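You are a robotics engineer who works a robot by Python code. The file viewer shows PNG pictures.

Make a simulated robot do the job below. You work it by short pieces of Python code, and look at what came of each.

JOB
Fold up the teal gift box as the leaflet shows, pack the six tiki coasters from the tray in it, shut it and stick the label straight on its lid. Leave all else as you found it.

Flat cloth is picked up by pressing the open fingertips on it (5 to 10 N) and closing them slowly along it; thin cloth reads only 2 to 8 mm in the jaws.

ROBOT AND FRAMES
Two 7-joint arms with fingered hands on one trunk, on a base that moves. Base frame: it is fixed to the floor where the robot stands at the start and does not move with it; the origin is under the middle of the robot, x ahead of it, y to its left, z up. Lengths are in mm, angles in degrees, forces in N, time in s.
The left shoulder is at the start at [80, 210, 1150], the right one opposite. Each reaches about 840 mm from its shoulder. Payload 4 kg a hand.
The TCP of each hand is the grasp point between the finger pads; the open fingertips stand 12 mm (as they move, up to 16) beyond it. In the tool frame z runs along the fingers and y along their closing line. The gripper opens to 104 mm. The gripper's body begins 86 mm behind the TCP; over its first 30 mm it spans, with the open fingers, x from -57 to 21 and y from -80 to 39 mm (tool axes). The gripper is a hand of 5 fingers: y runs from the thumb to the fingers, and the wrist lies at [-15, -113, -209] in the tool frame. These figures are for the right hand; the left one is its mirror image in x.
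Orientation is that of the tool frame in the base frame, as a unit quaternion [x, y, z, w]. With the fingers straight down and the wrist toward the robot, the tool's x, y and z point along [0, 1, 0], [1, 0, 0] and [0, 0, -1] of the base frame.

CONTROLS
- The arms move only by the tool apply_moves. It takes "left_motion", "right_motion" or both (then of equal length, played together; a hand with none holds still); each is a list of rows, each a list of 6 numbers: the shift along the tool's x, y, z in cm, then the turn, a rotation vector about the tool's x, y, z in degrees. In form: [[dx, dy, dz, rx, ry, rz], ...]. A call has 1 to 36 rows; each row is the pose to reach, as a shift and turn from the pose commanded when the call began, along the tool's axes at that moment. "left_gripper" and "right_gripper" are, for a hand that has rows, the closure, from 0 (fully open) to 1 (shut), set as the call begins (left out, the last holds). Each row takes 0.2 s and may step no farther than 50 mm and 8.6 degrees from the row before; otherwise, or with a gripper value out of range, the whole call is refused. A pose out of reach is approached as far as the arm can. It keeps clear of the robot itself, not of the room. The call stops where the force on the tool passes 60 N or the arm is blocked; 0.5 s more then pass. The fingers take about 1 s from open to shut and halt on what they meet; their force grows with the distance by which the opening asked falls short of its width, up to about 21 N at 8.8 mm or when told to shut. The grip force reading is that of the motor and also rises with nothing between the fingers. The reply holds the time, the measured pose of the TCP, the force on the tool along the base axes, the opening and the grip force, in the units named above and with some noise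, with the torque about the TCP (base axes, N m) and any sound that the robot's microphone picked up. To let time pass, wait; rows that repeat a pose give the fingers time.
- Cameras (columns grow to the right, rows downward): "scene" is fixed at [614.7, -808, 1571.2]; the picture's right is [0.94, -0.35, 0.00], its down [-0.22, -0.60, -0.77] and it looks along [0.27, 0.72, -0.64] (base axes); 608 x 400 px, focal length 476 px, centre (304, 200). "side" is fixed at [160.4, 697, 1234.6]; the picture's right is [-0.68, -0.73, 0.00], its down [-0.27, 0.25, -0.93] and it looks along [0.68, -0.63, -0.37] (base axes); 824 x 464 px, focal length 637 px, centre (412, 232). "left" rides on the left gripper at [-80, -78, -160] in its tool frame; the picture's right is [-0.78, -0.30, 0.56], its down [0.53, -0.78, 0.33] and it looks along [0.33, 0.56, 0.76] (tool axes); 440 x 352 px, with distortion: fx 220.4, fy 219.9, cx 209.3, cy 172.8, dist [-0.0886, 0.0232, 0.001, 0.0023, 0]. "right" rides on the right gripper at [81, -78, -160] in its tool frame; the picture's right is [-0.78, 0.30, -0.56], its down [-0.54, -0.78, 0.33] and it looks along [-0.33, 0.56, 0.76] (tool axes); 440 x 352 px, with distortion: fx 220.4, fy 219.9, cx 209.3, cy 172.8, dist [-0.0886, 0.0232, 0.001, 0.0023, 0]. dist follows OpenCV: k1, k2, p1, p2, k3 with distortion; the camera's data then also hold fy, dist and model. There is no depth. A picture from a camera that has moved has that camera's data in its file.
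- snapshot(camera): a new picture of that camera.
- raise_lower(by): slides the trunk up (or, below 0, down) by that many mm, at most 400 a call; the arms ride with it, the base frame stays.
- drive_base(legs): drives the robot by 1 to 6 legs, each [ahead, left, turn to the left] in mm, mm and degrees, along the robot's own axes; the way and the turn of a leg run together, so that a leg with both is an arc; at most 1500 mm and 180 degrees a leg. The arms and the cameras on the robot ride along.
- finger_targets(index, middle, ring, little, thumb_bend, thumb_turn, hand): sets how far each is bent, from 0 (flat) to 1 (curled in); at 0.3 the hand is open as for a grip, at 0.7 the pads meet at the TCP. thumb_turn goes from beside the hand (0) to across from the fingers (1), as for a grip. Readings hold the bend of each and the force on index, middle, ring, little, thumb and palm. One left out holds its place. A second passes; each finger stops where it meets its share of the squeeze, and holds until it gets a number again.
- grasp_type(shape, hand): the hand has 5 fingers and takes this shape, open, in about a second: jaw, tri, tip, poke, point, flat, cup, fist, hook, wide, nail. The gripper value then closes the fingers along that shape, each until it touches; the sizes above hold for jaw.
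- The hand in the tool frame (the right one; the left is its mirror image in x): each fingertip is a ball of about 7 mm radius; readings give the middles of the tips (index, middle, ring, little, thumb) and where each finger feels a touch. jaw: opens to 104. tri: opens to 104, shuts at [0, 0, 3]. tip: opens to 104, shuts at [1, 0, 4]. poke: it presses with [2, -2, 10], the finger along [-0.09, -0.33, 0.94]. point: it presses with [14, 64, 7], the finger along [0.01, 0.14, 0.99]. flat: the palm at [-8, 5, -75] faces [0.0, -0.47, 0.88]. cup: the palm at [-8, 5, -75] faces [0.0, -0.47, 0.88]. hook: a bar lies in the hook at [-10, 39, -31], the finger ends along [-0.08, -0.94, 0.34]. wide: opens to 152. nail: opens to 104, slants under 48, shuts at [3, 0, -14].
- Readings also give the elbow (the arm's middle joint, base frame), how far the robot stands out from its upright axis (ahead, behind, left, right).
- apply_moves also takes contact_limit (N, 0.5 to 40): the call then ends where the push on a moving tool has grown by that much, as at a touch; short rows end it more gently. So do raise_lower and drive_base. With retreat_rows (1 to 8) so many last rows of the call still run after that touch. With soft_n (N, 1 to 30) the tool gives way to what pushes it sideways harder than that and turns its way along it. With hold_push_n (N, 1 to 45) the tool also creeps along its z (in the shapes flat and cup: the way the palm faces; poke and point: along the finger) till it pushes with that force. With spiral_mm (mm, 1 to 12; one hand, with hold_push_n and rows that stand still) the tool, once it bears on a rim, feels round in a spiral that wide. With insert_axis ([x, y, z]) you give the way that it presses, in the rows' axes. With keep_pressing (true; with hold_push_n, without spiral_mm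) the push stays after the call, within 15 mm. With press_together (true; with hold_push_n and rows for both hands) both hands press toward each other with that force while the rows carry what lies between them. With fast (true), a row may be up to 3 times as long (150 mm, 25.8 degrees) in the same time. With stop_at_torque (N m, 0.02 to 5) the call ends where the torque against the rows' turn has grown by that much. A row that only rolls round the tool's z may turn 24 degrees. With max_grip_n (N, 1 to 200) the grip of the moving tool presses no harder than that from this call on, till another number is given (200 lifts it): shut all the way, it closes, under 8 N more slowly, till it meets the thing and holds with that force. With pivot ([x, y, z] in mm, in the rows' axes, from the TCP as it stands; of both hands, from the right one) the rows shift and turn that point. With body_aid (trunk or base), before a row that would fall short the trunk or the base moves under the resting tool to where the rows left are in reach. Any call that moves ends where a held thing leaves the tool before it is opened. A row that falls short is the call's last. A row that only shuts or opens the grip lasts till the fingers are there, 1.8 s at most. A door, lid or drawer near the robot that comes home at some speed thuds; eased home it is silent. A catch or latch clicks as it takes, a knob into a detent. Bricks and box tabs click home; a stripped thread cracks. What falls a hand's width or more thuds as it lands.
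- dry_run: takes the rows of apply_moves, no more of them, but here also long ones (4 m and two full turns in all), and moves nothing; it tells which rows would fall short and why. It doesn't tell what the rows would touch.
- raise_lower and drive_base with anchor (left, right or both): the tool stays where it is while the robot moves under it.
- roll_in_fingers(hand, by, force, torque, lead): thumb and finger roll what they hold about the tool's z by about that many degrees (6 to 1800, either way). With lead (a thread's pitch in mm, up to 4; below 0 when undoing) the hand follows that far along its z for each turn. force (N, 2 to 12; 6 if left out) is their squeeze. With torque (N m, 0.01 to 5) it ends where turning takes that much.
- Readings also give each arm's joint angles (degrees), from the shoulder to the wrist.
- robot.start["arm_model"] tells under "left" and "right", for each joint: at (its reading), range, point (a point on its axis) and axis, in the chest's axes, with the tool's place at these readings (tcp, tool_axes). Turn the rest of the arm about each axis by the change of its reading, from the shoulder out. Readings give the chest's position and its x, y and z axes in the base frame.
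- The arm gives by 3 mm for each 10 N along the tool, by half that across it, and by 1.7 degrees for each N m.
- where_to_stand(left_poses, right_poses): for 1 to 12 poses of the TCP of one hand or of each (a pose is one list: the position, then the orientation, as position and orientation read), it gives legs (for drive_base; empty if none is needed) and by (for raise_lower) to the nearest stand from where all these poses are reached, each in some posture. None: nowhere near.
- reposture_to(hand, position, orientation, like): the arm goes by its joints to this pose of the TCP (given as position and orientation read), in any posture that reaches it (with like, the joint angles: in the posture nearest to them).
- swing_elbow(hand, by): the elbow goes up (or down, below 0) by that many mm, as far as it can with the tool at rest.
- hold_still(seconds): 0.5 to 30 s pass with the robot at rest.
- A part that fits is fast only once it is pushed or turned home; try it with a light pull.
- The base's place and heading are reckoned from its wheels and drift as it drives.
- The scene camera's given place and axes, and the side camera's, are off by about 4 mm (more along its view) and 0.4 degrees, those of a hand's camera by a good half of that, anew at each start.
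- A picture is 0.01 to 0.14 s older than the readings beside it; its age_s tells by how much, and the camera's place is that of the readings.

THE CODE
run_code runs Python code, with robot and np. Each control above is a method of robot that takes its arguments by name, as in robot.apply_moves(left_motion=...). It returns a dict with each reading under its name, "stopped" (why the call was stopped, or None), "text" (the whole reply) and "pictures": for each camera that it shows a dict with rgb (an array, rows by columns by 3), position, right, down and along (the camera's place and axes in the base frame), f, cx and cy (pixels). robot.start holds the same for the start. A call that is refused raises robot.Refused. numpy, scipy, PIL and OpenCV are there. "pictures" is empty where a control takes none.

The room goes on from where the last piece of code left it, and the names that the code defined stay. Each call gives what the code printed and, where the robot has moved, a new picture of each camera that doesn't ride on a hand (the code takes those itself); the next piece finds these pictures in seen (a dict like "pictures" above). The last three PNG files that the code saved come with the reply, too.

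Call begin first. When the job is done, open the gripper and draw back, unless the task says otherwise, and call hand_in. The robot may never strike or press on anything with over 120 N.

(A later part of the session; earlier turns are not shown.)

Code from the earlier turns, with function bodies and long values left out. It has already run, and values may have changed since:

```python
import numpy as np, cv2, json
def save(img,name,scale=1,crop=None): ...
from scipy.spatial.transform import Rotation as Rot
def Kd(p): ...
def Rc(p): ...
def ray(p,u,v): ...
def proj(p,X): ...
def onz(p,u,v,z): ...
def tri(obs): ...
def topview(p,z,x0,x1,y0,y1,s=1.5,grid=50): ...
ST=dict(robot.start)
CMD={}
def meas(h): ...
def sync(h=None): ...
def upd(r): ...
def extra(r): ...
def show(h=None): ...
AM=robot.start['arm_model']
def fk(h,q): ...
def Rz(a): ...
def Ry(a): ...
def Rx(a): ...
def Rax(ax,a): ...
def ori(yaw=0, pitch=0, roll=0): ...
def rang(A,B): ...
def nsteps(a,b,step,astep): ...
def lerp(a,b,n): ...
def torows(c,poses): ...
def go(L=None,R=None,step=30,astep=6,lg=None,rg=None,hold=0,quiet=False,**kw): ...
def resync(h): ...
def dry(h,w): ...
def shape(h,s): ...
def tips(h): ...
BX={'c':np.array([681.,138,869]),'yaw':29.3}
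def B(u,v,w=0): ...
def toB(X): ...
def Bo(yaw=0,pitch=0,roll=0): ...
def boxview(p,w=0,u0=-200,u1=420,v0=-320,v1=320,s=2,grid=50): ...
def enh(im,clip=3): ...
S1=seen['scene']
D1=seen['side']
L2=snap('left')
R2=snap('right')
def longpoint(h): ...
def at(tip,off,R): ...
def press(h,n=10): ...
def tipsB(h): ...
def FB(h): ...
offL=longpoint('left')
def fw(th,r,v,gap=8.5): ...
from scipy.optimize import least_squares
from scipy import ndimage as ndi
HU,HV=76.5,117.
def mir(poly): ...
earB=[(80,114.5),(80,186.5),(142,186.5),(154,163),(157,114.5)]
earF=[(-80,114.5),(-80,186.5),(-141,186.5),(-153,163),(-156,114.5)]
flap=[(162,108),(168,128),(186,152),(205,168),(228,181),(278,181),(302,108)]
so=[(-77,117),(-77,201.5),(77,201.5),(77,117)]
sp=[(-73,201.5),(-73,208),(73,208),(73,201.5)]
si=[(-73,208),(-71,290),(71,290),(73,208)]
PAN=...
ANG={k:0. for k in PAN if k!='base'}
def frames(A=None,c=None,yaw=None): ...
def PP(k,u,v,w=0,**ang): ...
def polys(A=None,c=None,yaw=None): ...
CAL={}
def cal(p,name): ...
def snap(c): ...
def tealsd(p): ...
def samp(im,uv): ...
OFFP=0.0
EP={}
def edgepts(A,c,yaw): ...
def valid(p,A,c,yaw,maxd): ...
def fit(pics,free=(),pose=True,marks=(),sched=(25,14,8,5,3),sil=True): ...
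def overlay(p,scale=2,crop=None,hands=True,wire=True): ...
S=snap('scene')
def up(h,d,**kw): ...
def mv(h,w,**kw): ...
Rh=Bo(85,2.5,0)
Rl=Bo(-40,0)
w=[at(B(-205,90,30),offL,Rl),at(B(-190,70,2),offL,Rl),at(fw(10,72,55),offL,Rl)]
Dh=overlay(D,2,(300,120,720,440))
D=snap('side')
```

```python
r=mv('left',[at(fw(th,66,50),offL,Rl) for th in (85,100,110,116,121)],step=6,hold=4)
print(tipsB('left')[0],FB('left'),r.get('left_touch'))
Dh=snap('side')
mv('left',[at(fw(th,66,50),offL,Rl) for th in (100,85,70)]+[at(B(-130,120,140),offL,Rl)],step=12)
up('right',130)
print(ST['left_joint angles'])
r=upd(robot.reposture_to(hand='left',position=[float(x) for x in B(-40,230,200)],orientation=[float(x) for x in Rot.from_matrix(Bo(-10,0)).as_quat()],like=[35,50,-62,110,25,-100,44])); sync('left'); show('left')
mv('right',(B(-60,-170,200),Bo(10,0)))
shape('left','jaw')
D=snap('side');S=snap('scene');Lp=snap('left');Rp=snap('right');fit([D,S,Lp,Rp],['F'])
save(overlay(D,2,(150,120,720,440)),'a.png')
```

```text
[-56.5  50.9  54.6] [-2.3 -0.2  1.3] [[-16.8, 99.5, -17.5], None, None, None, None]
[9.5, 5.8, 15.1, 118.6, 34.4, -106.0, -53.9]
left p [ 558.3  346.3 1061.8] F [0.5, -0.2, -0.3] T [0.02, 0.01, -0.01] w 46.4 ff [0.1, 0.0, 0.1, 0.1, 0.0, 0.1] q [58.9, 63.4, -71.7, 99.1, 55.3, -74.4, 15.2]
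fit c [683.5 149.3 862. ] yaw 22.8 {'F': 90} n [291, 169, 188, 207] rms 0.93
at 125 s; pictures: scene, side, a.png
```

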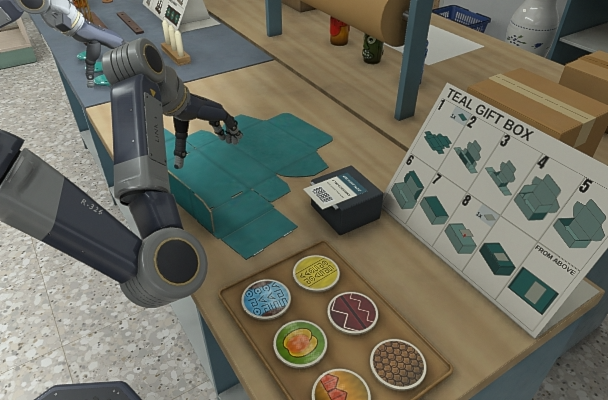

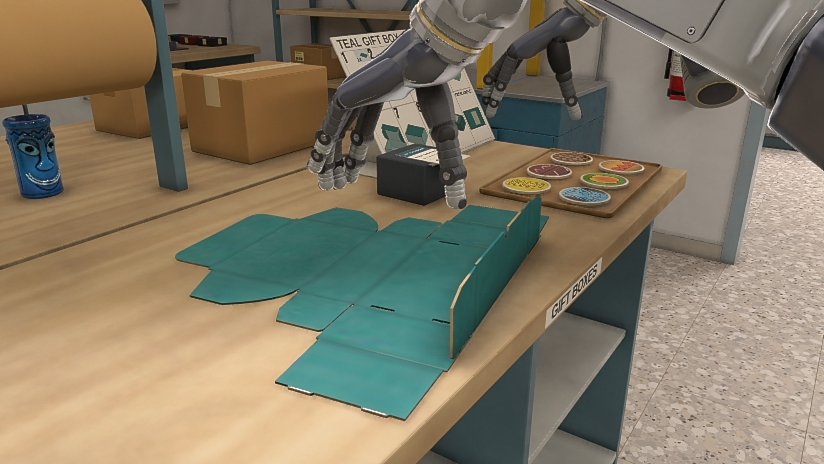

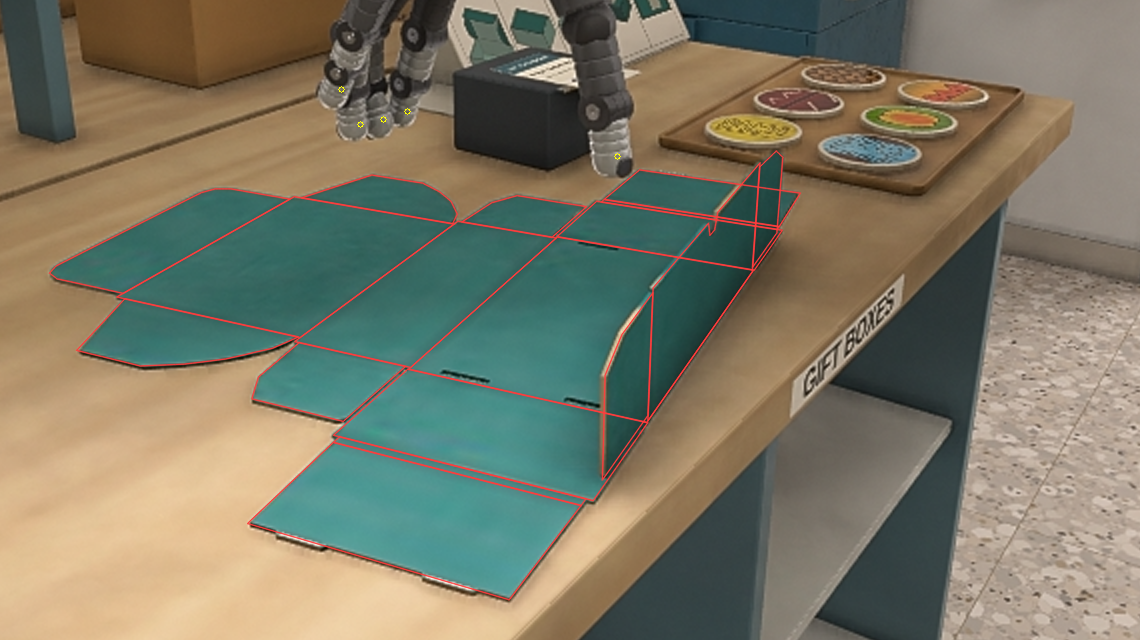

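```python
def ik(h,p,R,base,seed=None):
    # base=(x,y,heading,chest z)
    Rb=Rz(base[2]); pc=Rb.T@(np.array(p)-[base[0],base[1],base[3]]); Rc_=Rb.T@R
    lo,hi=np.array(AM[h]['range']).T
    def res(q):
        t,Rr,_,_=fk(h,q); return np.r_[t-pc,np.degrees(Rot.from_matrix(Rr.T@Rc_).as_rotvec())*3,(q-seed)*0.003]
    seed=np.array(seed if seed is not None else [30,50,-62,90,25,-80,30],float)
    s=least_squares(res,np.clip(seed,lo+4,hi-4),bounds=(lo+2,hi-2),max_nfev=60)
    el=Rb@fk(h,s.x)[2][3]+[base[0],base[1],base[3]]
    return np.linalg.norm(s.fun[:6]),s.x,el
FD=np.array([0,.88,.475]);FD/=np.linalg.norm(FD); FN=np.array([0,-FD[2],FD[1]])
def flatR(f,n):
    # f: finger direction, n: way the palm faces (box frame)
    f=np.array(f,float);f/=np.linalg.norm(f);n=np.array(n,float);n-=f*(n@f);n/=np.linalg.norm(n)
    return Rz(BX['yaw'])@np.c_[f,n,np.cross(f,n)]@np.c_[FD,FN,np.cross(FD,FN)].T
def dirv(yaw,down): return np.array([np.cos(np.radians(yaw))*np.cos(np.radians(down)),np.sin(np.radians(yaw))*np.cos(np.radians(down)),-np.sin(np.radians(down))])
midL=np.array([11,106,-18.5])
def kw(th,r,v,gap=9):
    t=np.radians(th); return B(76.5+r*np.cos(t)+gap*np.sin(t),v,-1+r*np.sin(t)-gap*np.cos(t))
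def lidhand(th):
    s=np.clip(th/100,0,1); ro=np.radians(min(th,95))
    return at(kw(th,150,85) if th>9 else B(226,85,10),midL,flatR(dirv(-72-8*s,8+7*s),[np.sin(ro),0,-np.cos(ro)]))
for bu,bv,dh,cz in [(-440,60,0,1250),(-420,110,-15,1250),(-420,110,-15,1200),(-430,20,0,1200)]:
    b=B(bu,bv); base=(b[0],b[1],BX['yaw']+dh,cz); print(base, 'n',.977*b[0]+.215*b[1]); q=None
    for th in(0,40,80,120):
        e,q,el=ik('left',*lidhand(th),base,q); print('  L',th,round(e),q.round(),toB(el).round())
    for w_ in[(B(-77,-25,45),Bo(0,0)),(B(-70,-25,195),Bo(0,0)),(B(-64,20,12),Bo(0,0))]:
        e,q,el=ik('right',*w_,base); print('  R',round(e),q.round(),toB(el).round())
```

```text
(np.float64(254.65141753932915), np.float64(34.06102745446948), np.float64(22.802113863271373), 1250) n 256.1175558386355
  L 0 0 [ 16.  54. -40.  20.  96. -66. -99.] [-142.  346.  199.]
  L 40 0 [  31.   43.  -44.   60.   81.  -58. -112.] [-204.  380.  158.]
  L 80 0 [  45.   27.  -46.   89.   79.  -58. -147.] [-284.  367.  115.]
  L 120 0 [  58.    4.  -43.  106.   75.  -74. -170.] [-371.  280.   88.]
  R 0 [  56.   34. -109.  124.   -0.  -93.   62.] [-281. -304.  143.]
  R 0 [  30.   70.  -75.  131.   43. -113.   80.] [-131. -309.  280.]
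  R 0 [  43.   29. -103.  114.   -5.  -90.   65.] [-266. -267.  128.]
(np.float64(253.71091475495956), np.float64(87.90446210079004), np.float64(7.802113863271373), 1250) n 266.77502306726535
  L 0 0 [ 48.  40. -57.  53.  91. -61. -84.] [-146.  406.  151.]
  L 40 0 [  61.   34.  -61.   80.   76.  -55. -102.] [-192.  419.  135.]
  L 80 0 [  81.   16.  -66.  105.   72.  -60. -143.] [-276.  369.   98.]
  L 120 0 [ -16.  -17.   38.  119.   80.  -63. -170.] [-386.  336.  106.]
  R 0 [  51.   27. -102.  121.    2.  -87.   45.] [-360. -251.  124.]
  R 0 [  21.   57.  -66.  128.   34. -113.   58.] [-212. -274.  217.]
  R 0 [ 39.  20. -96. 112.  -6. -83.  46.] [-353. -211.  108.]
(np.float64(253.71091475495956), np.float64(87.90446210079004), np.float64(7.802113863271373), 1200) n 266.77502306726535
  L 0 0 [ 51.  42. -59.  62.  89. -63. -75.] [-145.  421.  109.]
  L 40 0 [ 62.  40. -62.  86.  76. -57. -93.] [-177.  438.  102.]
  L 80 0 [  80.   28.  -69.  110.   74.  -56. -129.] [-250.  421.   70.]
  L 120 0 [  82.  -11.  -46.  125.   67.  -86. -164.] [-332.  233.   47.]
  R 0 [ 38.  32. -86. 126.   8. -98.  45.] [-319. -251.   84.]
  R 0 [  21.   74.  -62.  126.   52. -113.   67.] [-179. -296.  246.]
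  R 0 [ 27.  29. -85. 117.   2. -94.  50.] [-306. -224.   75.]
(np.float64(279.3718899710815), np.float64(1.0625692669879072), np.float64(22.802113863271373), 1200) n 273.174788894149
  L 0 0 [ 28.  54. -49.  35.  97. -70. -90.] [-152.  352.  151.]
  L 40 0 [  40.   48.  -51.   67.   86.  -62. -107.] [-199.  379.  128.]
  L 80 0 [  54.   35.  -51.   93.   85.  -62. -140.] [-270.  369.   85.]
  L 120 0 [  69.   12.  -50.  111.   82.  -78. -161.] [-348.  283.   43.]
  R 0 [  29.   34.  -88.  126.    2. -109.   65.] [-215. -291.   90.]
  R 0 [  20.   89.  -71.  126.   62. -113.   94.] [ -77. -310.  327.]
  R 0 [  18.   28.  -80.  115.   -6. -103.   63.] [-229. -250.   71.]
at 125 s; pictures: none, as the robot has not moved
```

```python
def driveto(x,y,hd,**kw):
    x0,y0,h0=ST['robot x, y, heading']; d=Rz(-h0)@np.array([x-x0,y-y0,0]); legs=[[float(d[0]),float(d[1]),0]]
    if abs(hd-h0)>1: legs.append([0,0,float(hd-h0)])
    r=upd(robot.drive_base(legs=legs,**kw)); sync(); print(r['stopped'],r['robot x, y, heading']); return r
def shiftcal(old,new):
    # move fixed cameras so that the box pose `old` (fixed cams) becomes `new` (hand cams)
    Rr=Rz(new[1]-old[1])
    for name in CAL:
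        x=CAL[name]; p0=np.array(robot.start['pictures'][name]['position'])
        pos=Rr@(p0+x[:3]-old[0])+new[0]
        CAL[name]=np.r_[pos-p0,np.degrees(Rot.from_matrix(Rr@Rot.from_rotvec(np.radians(x[3:])).as_matrix()).as_rotvec())]
def pose(): return (BX['c'].copy(),BX['yaw'])
fit([D,S],[]); old=pose()
b=B(-440,75); driveto(b[0],b[1],BX['yaw']-8)
go(L=(B(-20,140,210),Bo(0,0)),R=(B(-20,-130,210),Bo(0,0)),quiet=True)
Lp=snap('left');Rp=snap('right');fit([Lp]);fit([Rp]);fit([Lp,Rp]);new=pose();shiftcal(old,new)
fit([snap('side'),snap('scene')]); show()
```

```text
fit c [683.6 148.9 862. ] yaw 23.0 {} n [290, 167] rms 0.37
None [255.0, 47.2, 15.6]
fit c [685.  145.9 862. ] yaw 23.1 {} n [210] rms 0.67
fit c [683.2 144.1 862. ] yaw 23.3 {} n [179] rms 0.50
fit c [684.3 145.8 862. ] yaw 23.0 {} n [215, 181] rms 0.77
fit c [684.4 146.  862. ] yaw 23.0 {} n [219, 178] rms 0.36
left p [ 609.8  269.6 1072.2] F [0.4, 0.3, 0.3] T [0.01, -0.02, -0.01] w 94.3 ff [0.0, 0.1, 0.0, 0.0, 0.0, 0.1] q [39.3, 60.1, -79.9, 127.9, 30.8, -109.1, 73.3]
right p [ 717.2   21.2 1073. ] F [-0.5, -0.4, -0.7] T [0.01, 0.02, 0.01] w 100.0 ff [0.0, 0.0, 0.1, 0.0, 0.1, 0.0] q [46.4, 47.8, -67.0, 122.7, 31.6, -100.0, 37.7]
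at 134 s; pictures: scene, side
```

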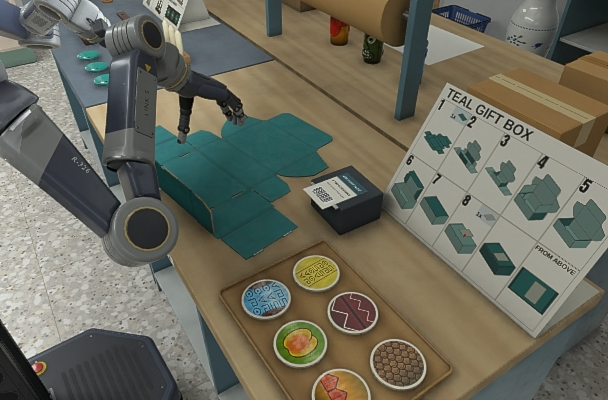

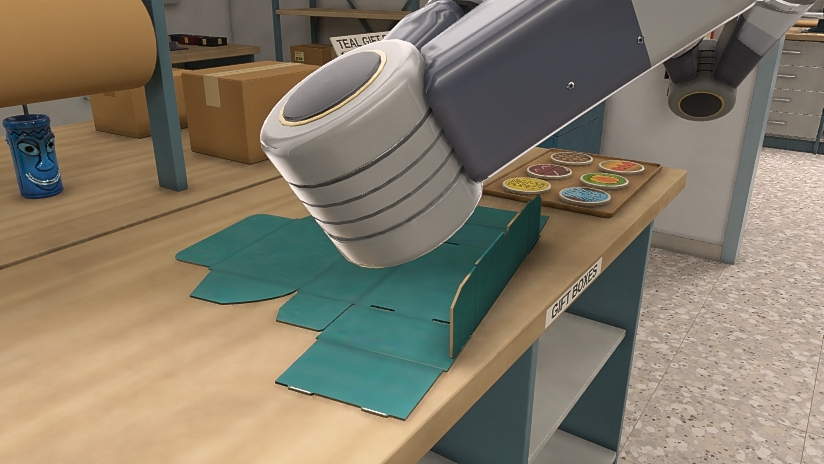

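```python
r=upd(robot.raise_lower(by=-50));sync()
shape('left','flat')
R0=flatR(dirv(-72,10),[0,0,-1])
w=[at(B(150,150,150),midL,flatR(dirv(-45,20),[0,0,-1])),at(B(215,205,60),midL,R0),at(B(215,205,22),midL,R0)]
print(dry('left',w+[lidhand(t) for t in(0,20,40,60,80,100)]))
mv('left',w); show('left'); print(tipsB('left'),toB(ST['left_elbow']))
Rg=Bo(0,0)
mv('right',(B(-77,-22,120),Rg),rg=0.45); mv('right',(B(-77,-22,52),Rg)); show('right'); print(tipsB('right'))
save(np.hstack([overlay(snap('left'),1.5),overlay(snap('right'),1.5)]),'a.png')
```

```text
every row is in reach
left fingertips at the last pose, as now bent (base frame): [[702.0, 266.0, 990.0], [706.0, 247.0, 1008.0], [701.0, 248.0, 1031.0], [692.0, 267.0, 1059.0], [673.0, 308.0, 973.0]]
left p [730.3 481.9 829.1] F [-0.1, -0.4, 0.0] T [0.01, -0.01, -0.01] w 0.0 ff [0.0, 0.0, 0.0, 0.0, 0.1, 0.0] q [47.6, 55.5, -69.9, 34.3, 113.2, -70.2, -98.7]
[[189.1 210.5  15.5]
 [214.6 204.4  18.5]
 [231.6 220.1  20.3]
 [243.6 252.7  21.7]
 [147.3 241.8  29.3]] [-159.5  445.   213. ]
right p [621.5  95.1 912.8] F [-0.3, -0.4, 0.0] T [-0.01, -0.03, 0.0] w 56.1 ff [0.0, 0.0, 0.1, 0.0, 0.0, 0.1] q [46.7, 33.5, -102.0, 122.7, 2.5, -91.7, 57.3]
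[[ -42.7  -16.    46.3]
 [ -42.6  -33.5   46.2]
 [ -42.3  -48.6   51.1]
 [ -39.6  -64.8   63. ]
 [-113.7  -22.9   47.4]]
at 145 s; pictures: scene, side, a.png
```

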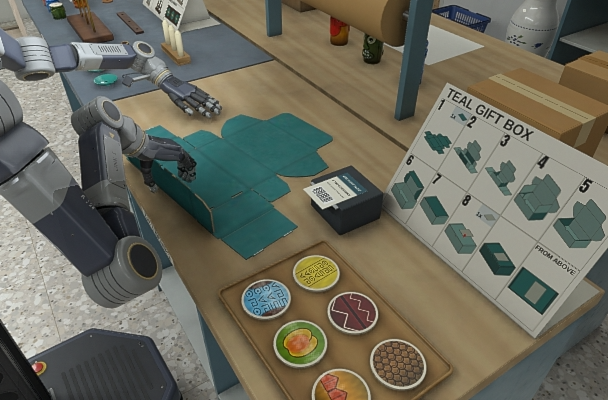

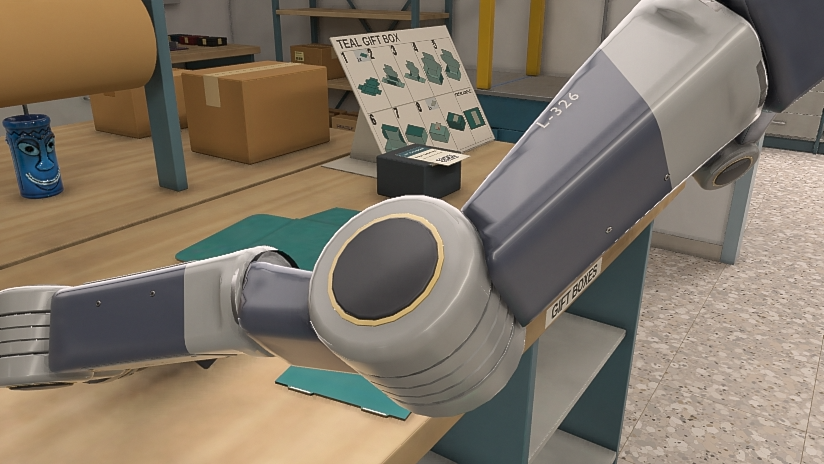

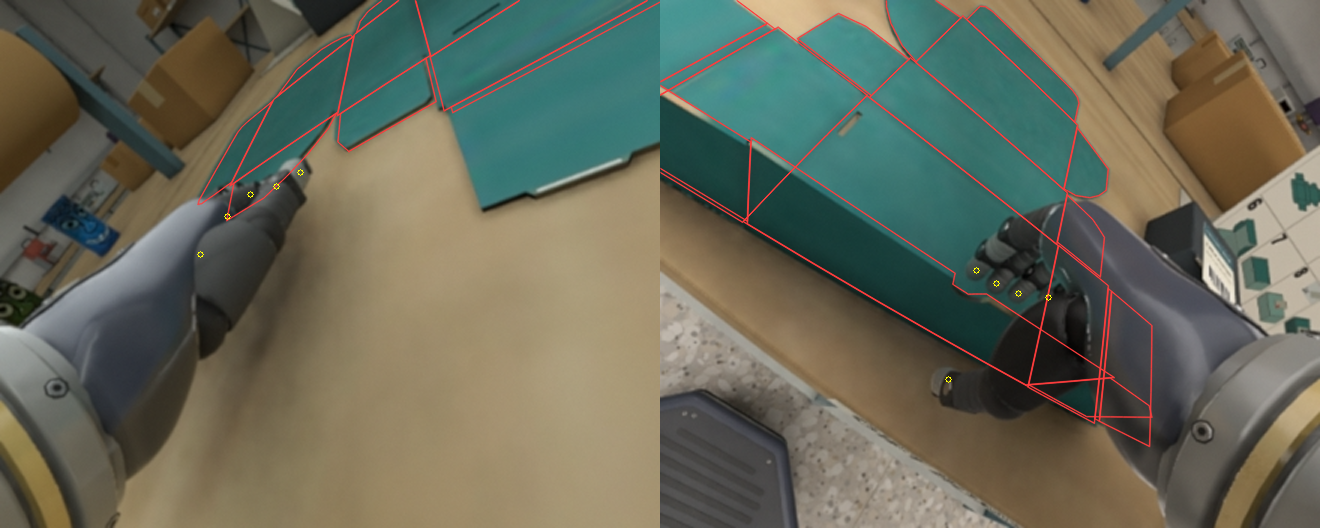

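```python
mv('right',CMD['right'],rg=1.0,hold=6); show('right'); print(ST['right_touch'])
w=[(B(-77+du,-22,52+h),Bo(0,-p)) for du,h,p in((4,30,2),(12,70,5),(24,110,8),(34,140,10))]
mv('right',w,step=12,hold=3); show('right'); print(FB('right'))
save(np.hstack([overlay(snap('left'),1.5,wire=False),overlay(snap('right'),1.5,wire=False)]),'a.png')
```

```text
right p [621.7  95.2 913.3] F [0.6, -0.1, -0.4] T [0.04, -0.01, 0.05] w 0.1 ff [12.1, 3.5, 4.1, 0.0, 19.7, 0.0] q [46.7, 33.6, -102.0, 122.8, 2.6, -91.6, 57.2]
[[4.6, -1.4, 4.5], [-10.3, -1.9, 3.0], [-26.7, -3.1, 0.6], None, [0.1, -5.1, 3.2]]
right p [ 653.7  108.8 1053.8] F [-0.5, -0.2, -1.1] T [0.06, 0.03, 0.06] w 0.1 ff [12.3, 3.6, 3.9, 0.2, 19.9, 0.0] q [19.1, 61.2, -61.2, 115.8, 42.4, -115.6, 60.2]
[-0.1 -0.2 -0.7]
at 152 s; pictures: scene, side, a.png
```

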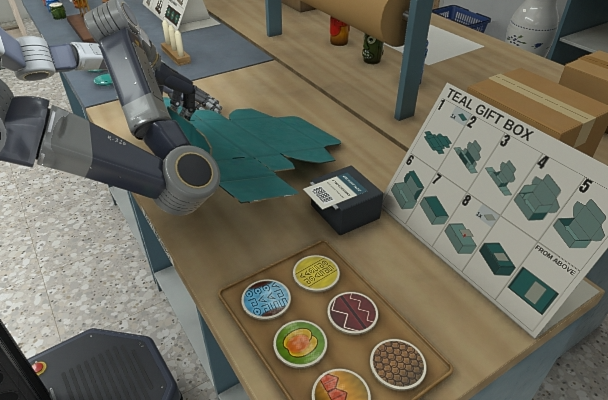

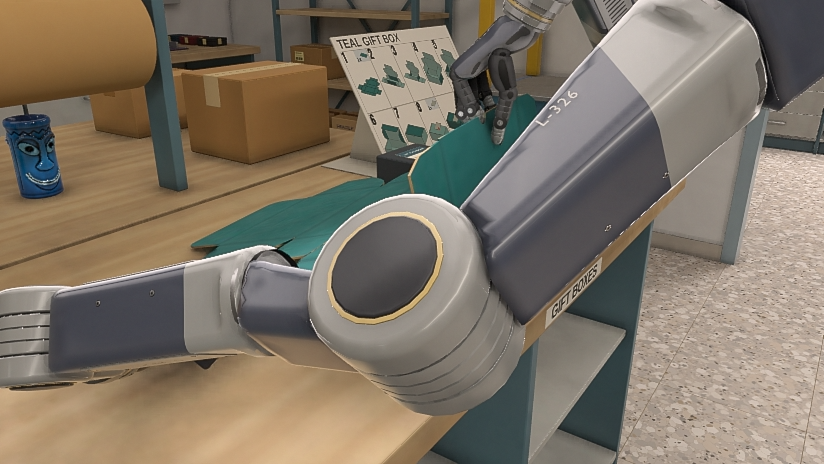

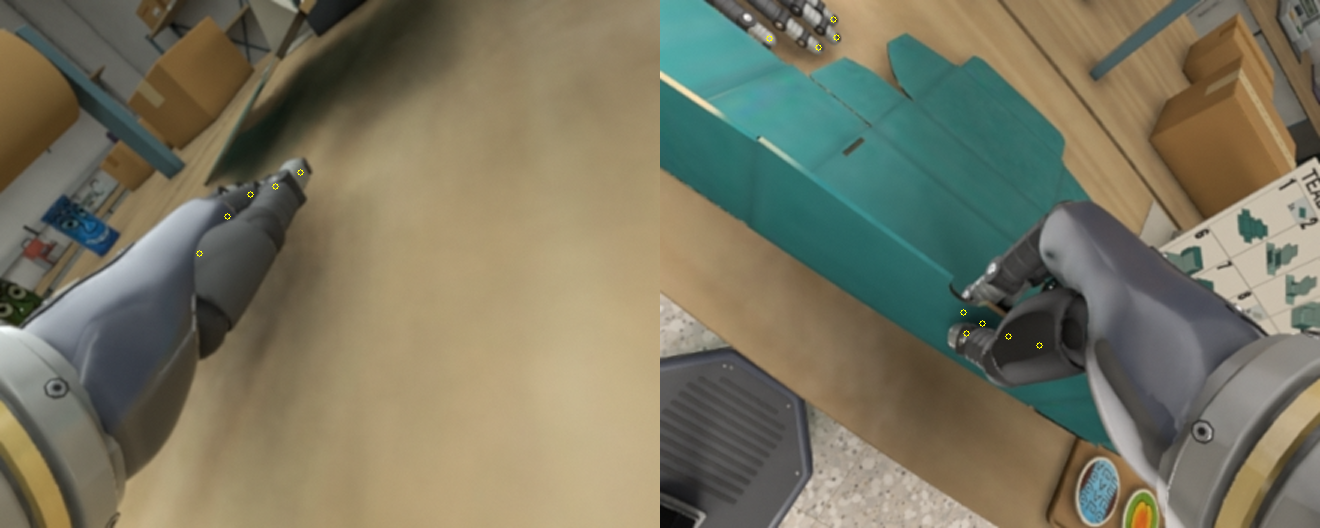

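```python
Lp=snap('left');Rp=snap('right')
X,e=tri([(Lp,207/1.5,184/1.5),(Rp,245/1.5,33/1.5)]); print(toB(X),e)
r=mv('left',at(B(210,200,15),midL,R0),step=5,contact_limit=3); print(tipsB('left'))
r=mv('left',at(B(212,150,15),midL,R0),step=5,contact_limit=2.5); print(tipsB('left'),r.get('left_touch'),r['left_finger forces'])
save(np.hstack([overlay(snap('left'),1.5,wire=False),overlay(snap('right'),1.5,wire=False)]),'a.png')
```

```text
[288.1 150.4  26.4] [1.0, 1.0]
[[184.6 206.   10.6]
 [210.1 200.3  13.2]
 [227.1 216.   15. ]
 [238.5 248.2  15.6]
 [142.9 237.7  24. ]]
[[188.2 156.4   5. ]
 [213.7 149.3  11.3]
 [230.7 165.   13.1]
 [243.9 197.7  13.6]
 [146.4 186.8  22.1]] None [0.0, 0.1, 0.0, 0.1, 0.0, 0.0]
at 155 s; pictures: scene, side, a.png
```

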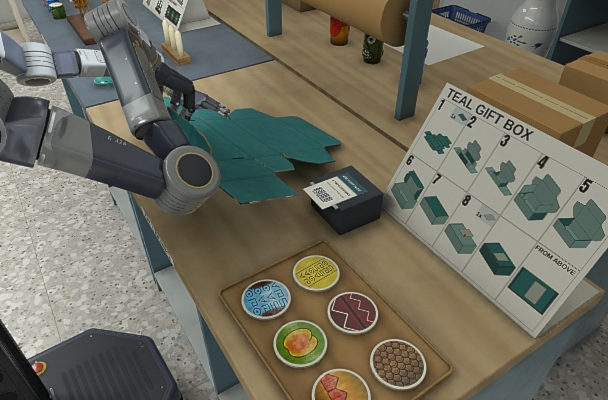

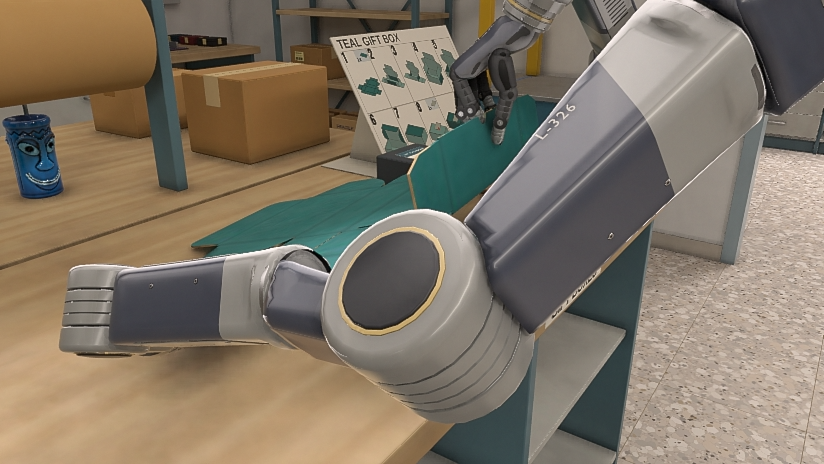

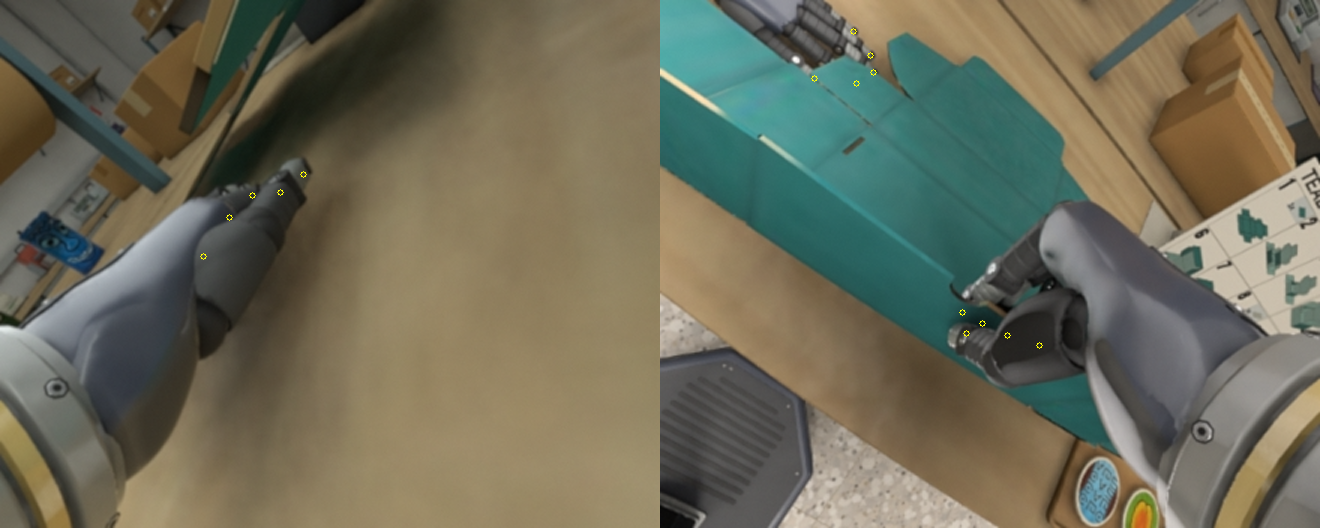

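```python
keep=(pose(),dict(ANG))
Rp=snap('right');S=snap('scene');Lp=snap('left')
ANG.update(pitch=20,dz=115,K=5,lid=3,roll=0);BX['c']=B(15,-6,0);BX['yaw']-=4.5
fit([Rp,S],['pitch','dz','K','lid','roll','F'])
fl=[PP('fL',*p) for p in flap]; tk=PP('T',385,0); air=(pose(),dict(ANG))
save(np.hstack([overlay(Rp,1.5),overlay(S,3,(150,90,370,266))]),'a.png')
BX['c'],BX['yaw']=keep[0];ANG.clear();ANG.update(keep[1])
print(np.array([toB(x) for x in fl]),toB(tk))
r=mv('left',at(B(215,105,17),midL,R0),step=5,contact_limit=2.5); print(tipsB('left'),r.get('left_touch'),r['left_finger forces'])
```

```text
fit c [706.2 152.  862. ] yaw 18.7 {'pitch': 18, 'dz': 106, 'K': 1, 'lid': 1, 'roll': -3, 'F': -662} n [128, 91] rms 0.95
[[184.7  90.6  53.1]
 [191.9 110.   50.5]
 [211.  132.4  44.5]
 [230.4 146.7  38.5]
 [253.4 157.7  31.6]
 [301.3 153.4  17.9]
 [318.8  78.6  14.8]] [390.2 -36.1  -2.7]
[[190.9 110.2  12.8]
 [216.1 104.7  15.1]
 [233.1 120.4  16.9]
 [245.1 152.8  17.7]
 [148.9 142.2  25.9]] None [0.1, 0.1, 0.0, 0.1, 0.0, 0.1]
at 158 s; pictures: scene, side, a.png
```

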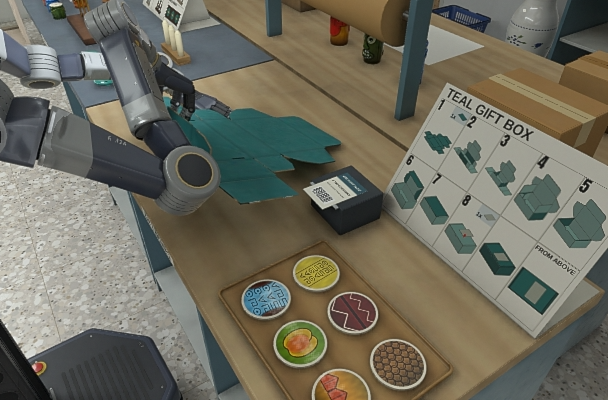

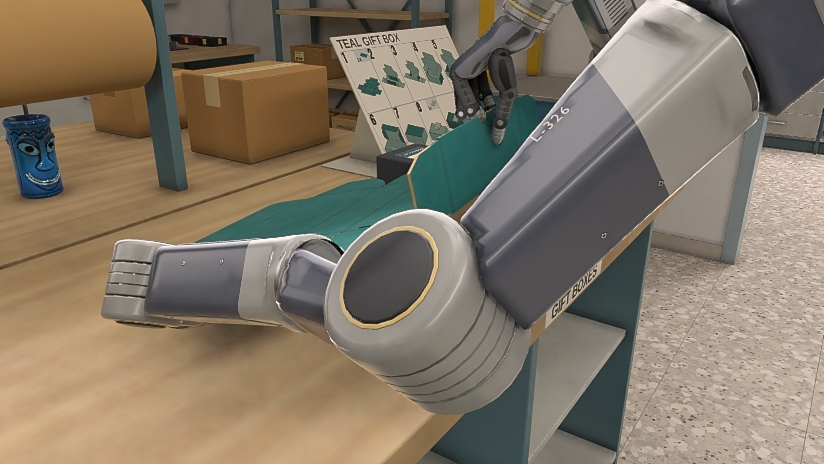

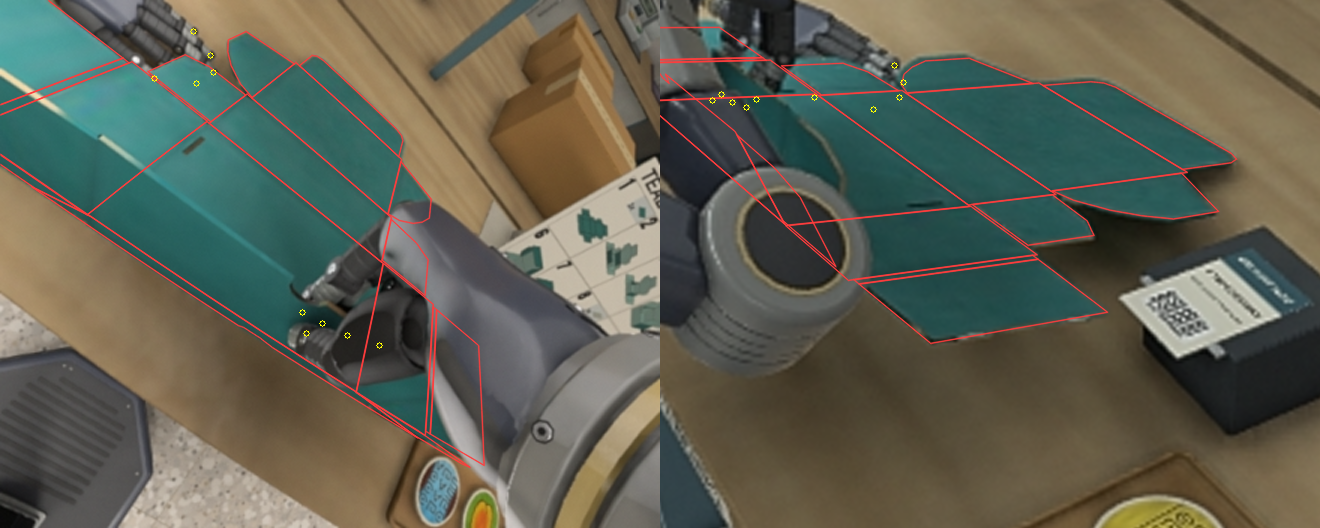

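```python
w=[(B(-77+du,-22,52+h),Bo(0,-p)) for du,h,p in((24,110,8),(12,70,5))]
mv('right',w,step=12)
mv('left',at(B(232,100,30),midL,R0),step=5)
r=mv('right',[(B(-73,-22,82),Bo(0,-2)),(B(-77,-22,54),Bo(0,0))],step=6,contact_limit=3); show()
mv('right',CMD['right'],rg=0.45,hold=4); up('right',70)
Rp=snap('right');S=snap('scene');Lp=snap('left')
ANG.update(pitch=-6,dz=8,K=1,lid=1,roll=0);BX['yaw']-=2
fit([Rp,S],['pitch','dz','K','lid','roll'])
save(np.hstack([overlay(Rp,1.5),overlay(S,3,(150,90,370,266))]),'a.png')
```

```text
left p [788.1 392.3 837.2] F [-0.6, -0.5, -0.3] T [0.03, -0.01, 0.0] w 0.0 ff [0.0, 0.2, 0.0, 0.0, 0.8, 0.0] q [38.9, 54.6, -71.8, 40.9, 112.1, -58.9, -88.3]
right p [623.5  95.  916.3] F [-0.5, 0.0, 1.0] T [0.02, -0.02, -0.09] w 0.1 ff [14.8, 2.9, 0.9, 0.0, 18.6, 0.0] q [40.5, 48.8, -105.4, 122.6, 11.9, -90.4, 72.4]
fit c [703.4 137.2 862. ] yaw 13.6 {'pitch': 19, 'dz': 38, 'K': 26, 'lid': -6, 'roll': 6} n [95, 117] rms 1.09
at 168 s; pictures: scene, side, a.png
```

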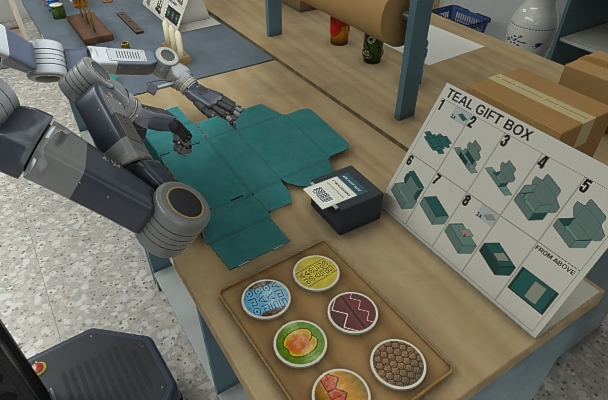

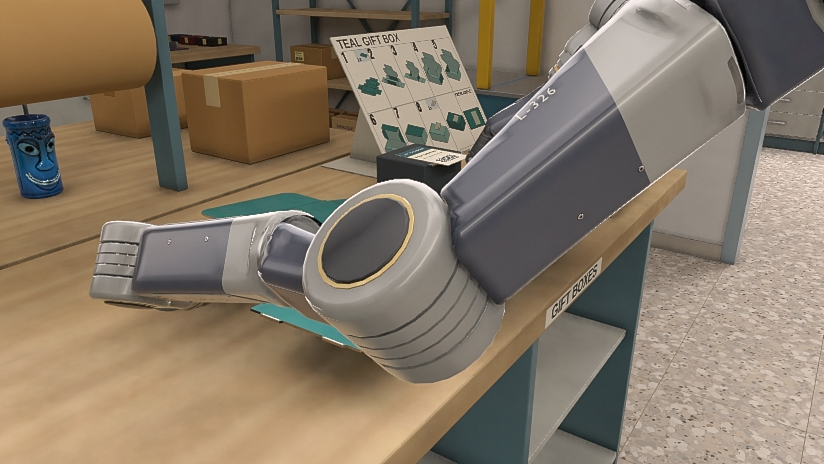

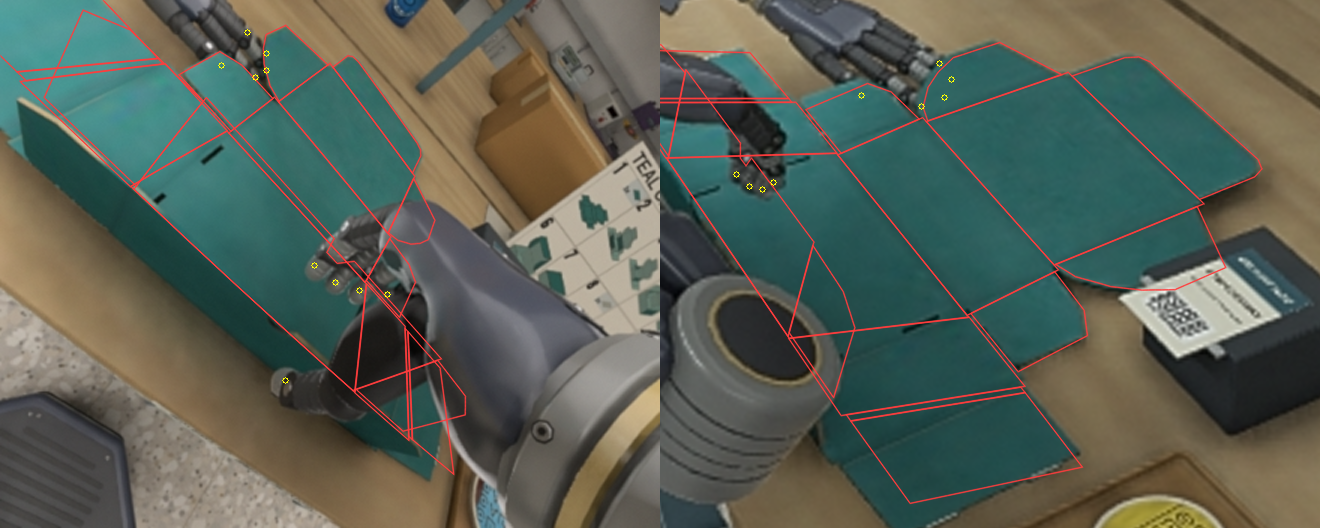

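```python
ANG.update(pitch=-4,dz=14,K=0,lid=0,roll=6,F=90);BX['yaw']=12;BX['c']=np.array([690,135,862.])
mk=[(S,'IR',(-71,-290),(228,269)),(S,'IR',(71,-290),(290,242)),(Rp,'base',(-40,111),(160/1.5,198/1.5)),(Rp,'base',(40,111),(212/1.5,154/1.5))]
fit([Rp,S],['pitch','dz','roll'],marks=mk)
fit([Rp,S],['pitch','dz','roll','K','lid','eKL'],marks=mk,sched=(5,3))
save(np.hstack([overlay(Rp,1.5),overlay(S,3,(150,90,370,266))]),'a.png')
Sc=cal(S1,'scene');Dc=cal(D1,'side')
save(np.hstack([cv2.resize(Sc['rgb'][155:245,295:395],None,fx=8,fy=8,interpolation=cv2.INTER_CUBIC),cv2.resize(Dc['rgb'][130:220,370:480],None,fx=8,fy=8,interpolation=cv2.INTER_CUBIC)]),'b.png')
```

```text
fit c [692.  130.7 862. ] yaw 14.3 {'pitch': 0, 'dz': 28, 'roll': 6} n [118, 144] rms 2.18
fit c [692.2 130.6 862. ] yaw 14.3 {'pitch': 0, 'dz': 28, 'roll': 6, 'K': -1, 'lid': 1, 'eKL': 4} n [114, 141] rms 2.16
at 168 s; pictures: a.png, b.png
```

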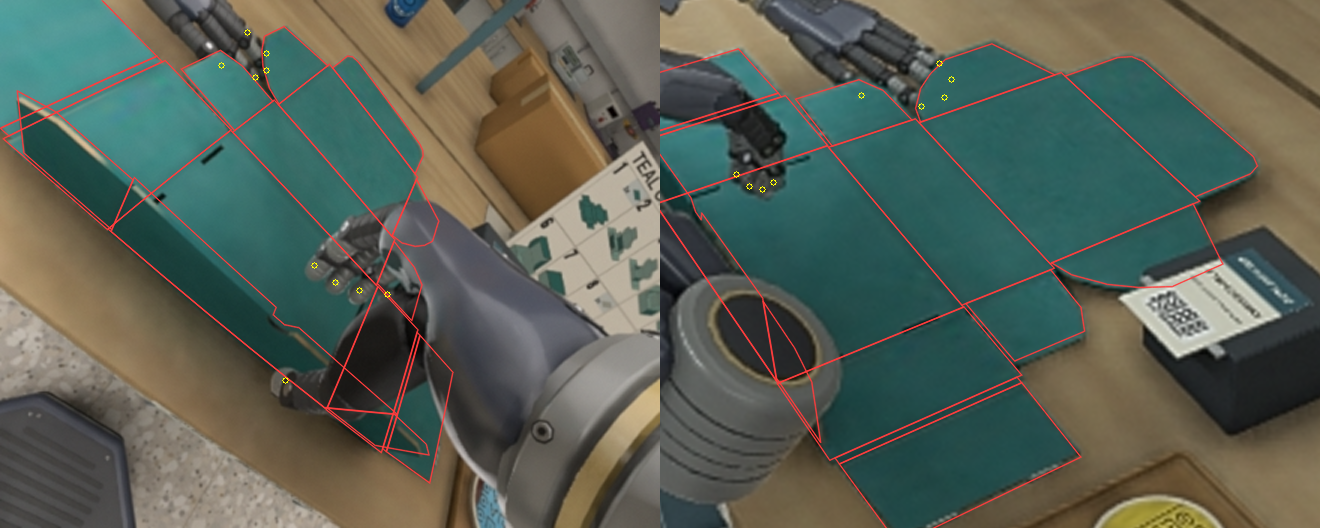

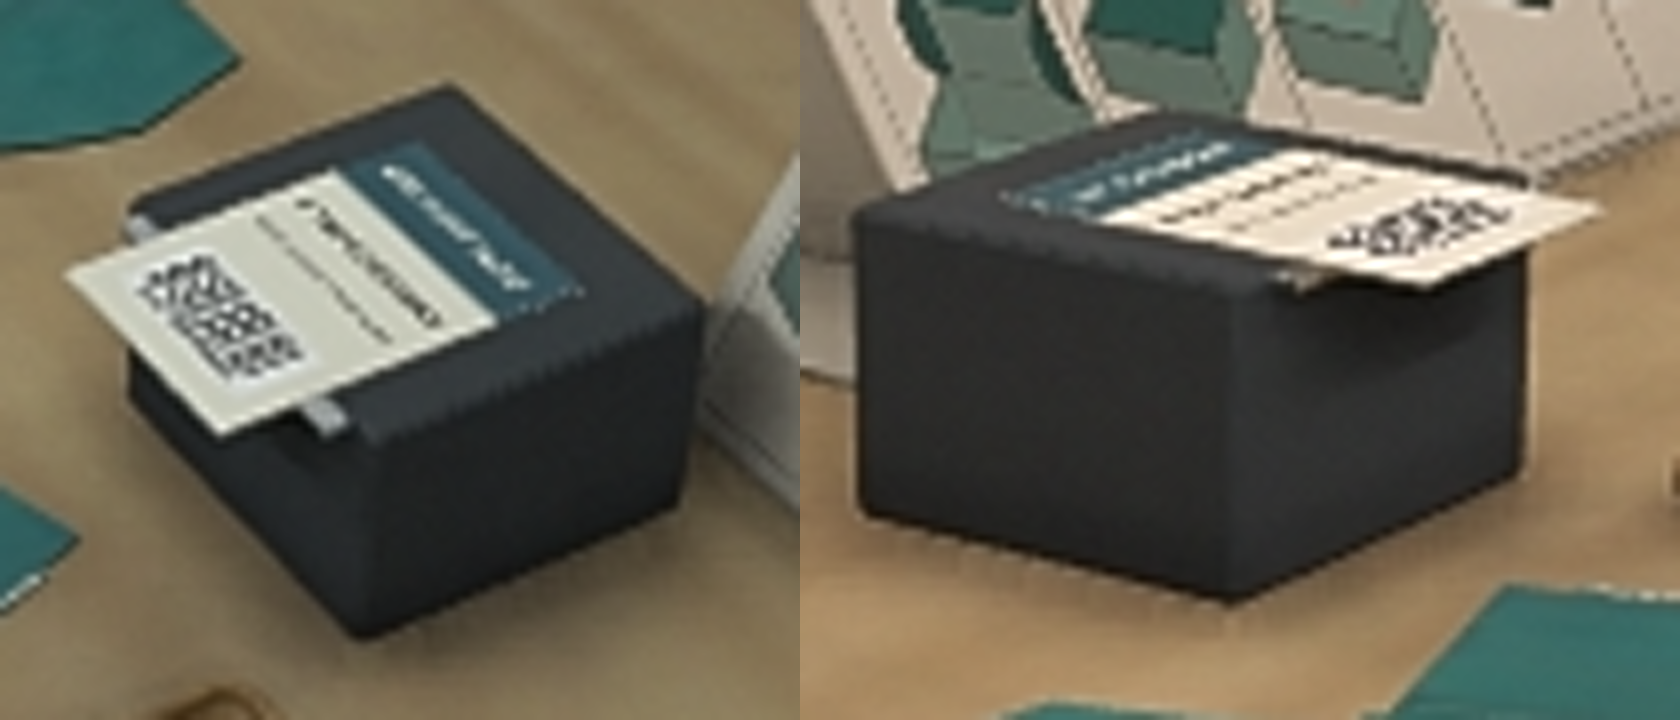

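```python
DISP=[onz(Dc,424,205.3,860.5),onz(Dc,377.5,194.4,860.5),onz(Sc,295+362/8,155+642/8,860.5),onz(Sc,295+680/8,155+505/8,860.5)]
print(np.array(DISP),np.array([toB(x) for x in DISP]))
LAB=[tri([(Sc,295+65/8,155+272/8),(Dc,370+620/8,130+288/8)]),tri([(Sc,295+222/8,155+438/8),(Dc,370+805/8,130+210/8)]),tri([(Sc,295+420/8,155+138/8),(Dc,370+200/8,130+195/8)])]
print(LAB)
print(tipsB('left'))
tip=tips('left')[1]
R1_=flatR(dirv(-64,10),[-np.sin(np.radians(18)),0,-np.cos(np.radians(18))])
mv('left',at(tip+[0,0,4],midL,R1_),step=4,astep=2); print(tipsB('left'),ST['left_finger forces'])
Rh=Bo(0,0)
mv('right',(B(-62,15,130),Rh),rg=0); mv('right',(B(-62,15,60),Rh)); print(tipsB('right'))
Rp=snap('right');S=snap('scene')
fit([Rp,S],['pitch','dz','roll'],sched=(12,8,5,3))
save(np.hstack([overlay(Rp,1.5),overlay(S,3,(150,90,370,266))]),'a.png')
```

```text
[[ 914.9  -33.8  860.5]
 [1016.6  -12.9  860.5]
 [ 939.3 -149.   860.5]
 [1043.5 -129.4  860.5]] [[ 175.3 -214.2   -1.5]
 [ 279.  -219.    -1.5]
 [ 170.6 -331.9   -1.5]
 [ 276.4 -338.6   -1.5]]
[(array([887.1, -60.9, 933.1]), [1.0, 1.0]), (array([ 902. , -136.7,  933.1]), [0.3, 0.3]), (array([999.5, -40.9, 935.1]), [0.8, 0.8])]
[[184.9 151.4  23.8]
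 [209.1 151.8  25. ]
 [226.3 167.1  31.1]
 [232.6 201.8  29.6]
 [138.3 176.4  38.1]]
[[184.7 151.6  30.2]
 [210.5 152.   27. ]
 [225.7 169.1  25.1]
 [231.  203.6  17. ]
 [144.  178.2  51.5]] [0.0, 0.0, 0.0, 0.1, 0.6, 0.0]
[[  -4.4   21.1   56.9]
 [  -3.1    3.5   56. ]
 [  -3.5  -13.    58.9]
 [  -5.6  -28.4   78.6]
 [-121.9   15.2   58. ]]
fit c [694.7 139.7 862. ] yaw 13.6 {'pitch': 0, 'dz': 29, 'roll': 7} n [87, 144] rms 1.04
at 173 s; pictures: scene, side, a.png
```

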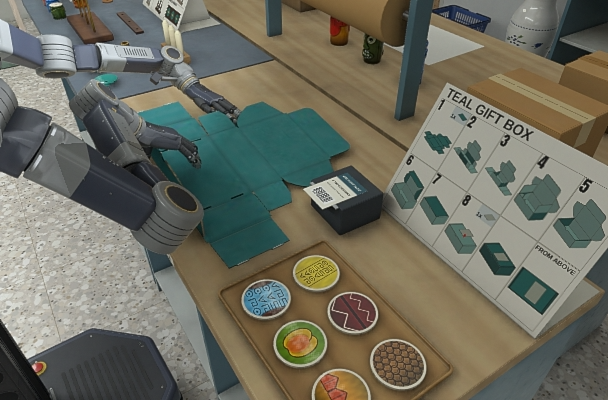

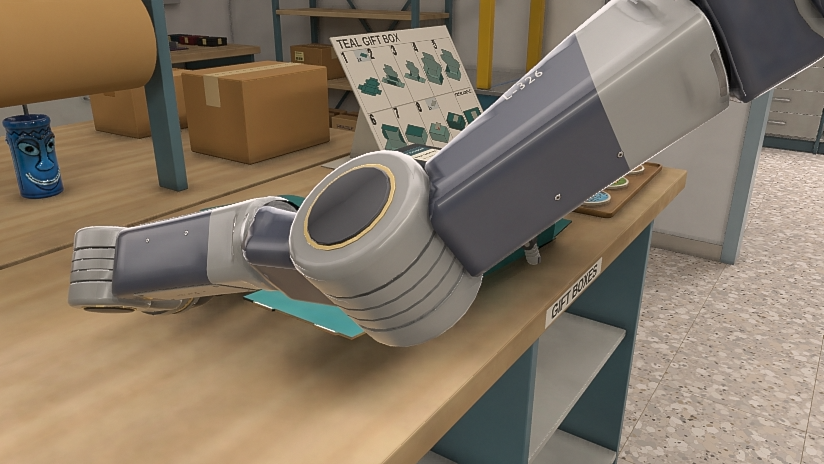

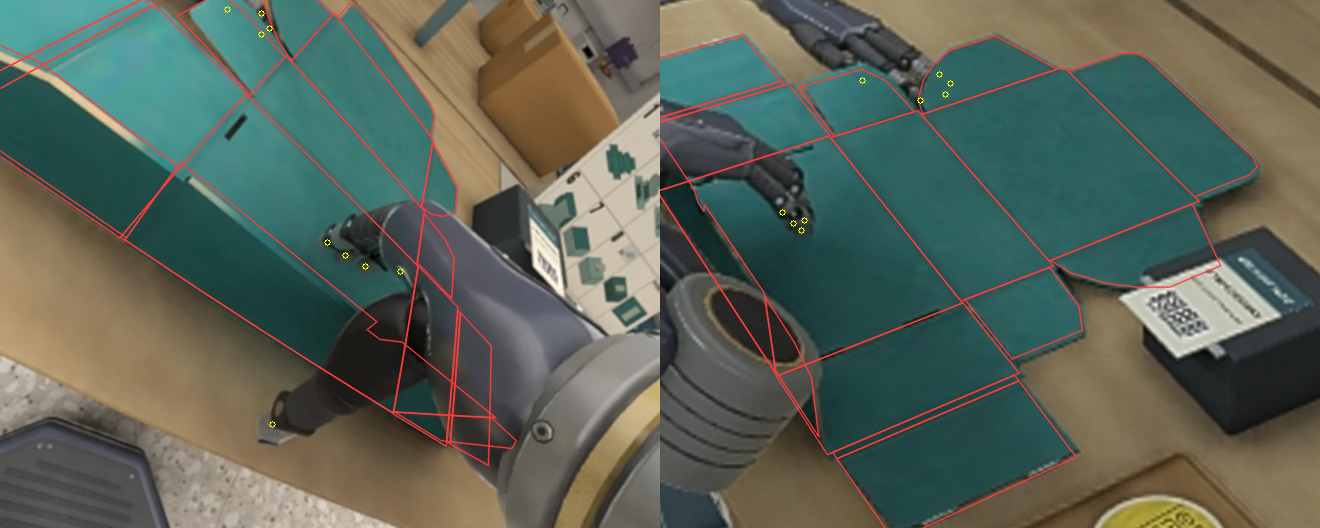

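```python
R1_=flatR(dirv(-66,10),[np.sin(np.radians(18)),0,-np.cos(np.radians(18))])
mv('left',at(B(212,135,36),midL,R1_),step=4,astep=3); print(tipsB('left'),ST['left_finger forces'],ST.get('left_touch'))
Rp=snap('right');S=snap('scene')
fit([Rp,S],['pitch','dz','roll'],sched=(12,8,5,3))
Rh=Bo(0,-3)
mv('right',(B(-60,25,50),Rh)); r=mv('right',(B(-60,25,17),Rh),step=3,contact_limit=8); show(); print(r.get('right_touch'),r.get('left_touch'))
Rp=snap('right');S=snap('scene'); ANG.update(pitch=0,dz=0,roll=0,K=15)
fit([Rp,S],['K','lid','fL'],sched=(20,12,8,5,3))
save(np.hstack([overlay(Rp,1.5),overlay(S,3,(150,70,370,246))]),'a.png')
```

```text
[[187.9 141.5  25.1]
 [211.8 136.9  33.4]
 [228.9 155.1  37.1]
 [237.4 184.6  47.7]
 [142.  168.9  28.8]] [0.0, 0.6, 0.0, 0.0, 0.0, 0.0] [None, [14.6, 110.2, -24.9], None, None, None]
fit c [705.3 129.5 862. ] yaw 10.6 {'pitch': -2, 'dz': 20, 'roll': 4} n [74, 131] rms 0.73
left p [818.  403.  843.7] F [1.3, -0.1, 0.4] T [0.01, 0.03, 0.01] w 0.0 ff [0.1, 0.0, 0.0, 0.0, 0.0, 0.0] q [37.5, 54.0, -68.7, 41.5, 110.1, -55.0, -104.6]
right p [642.2 143.1 877.9] F [-1.1, -0.3, 0.1] T [0.0, -0.05, -0.02] w 101.8 ff [0.0, 0.4, 0.1, 0.0, 0.0, 0.0] q [23.2, 45.5, -95.5, 106.0, 11.5, -94.0, 83.5]
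None None
fit c [710.9 124.9 862. ] yaw 9.3 {'K': -1, 'lid': 2, 'fL': 2} n [94, 160] rms 0.72
at 180 s; pictures: scene, side, a.png
```

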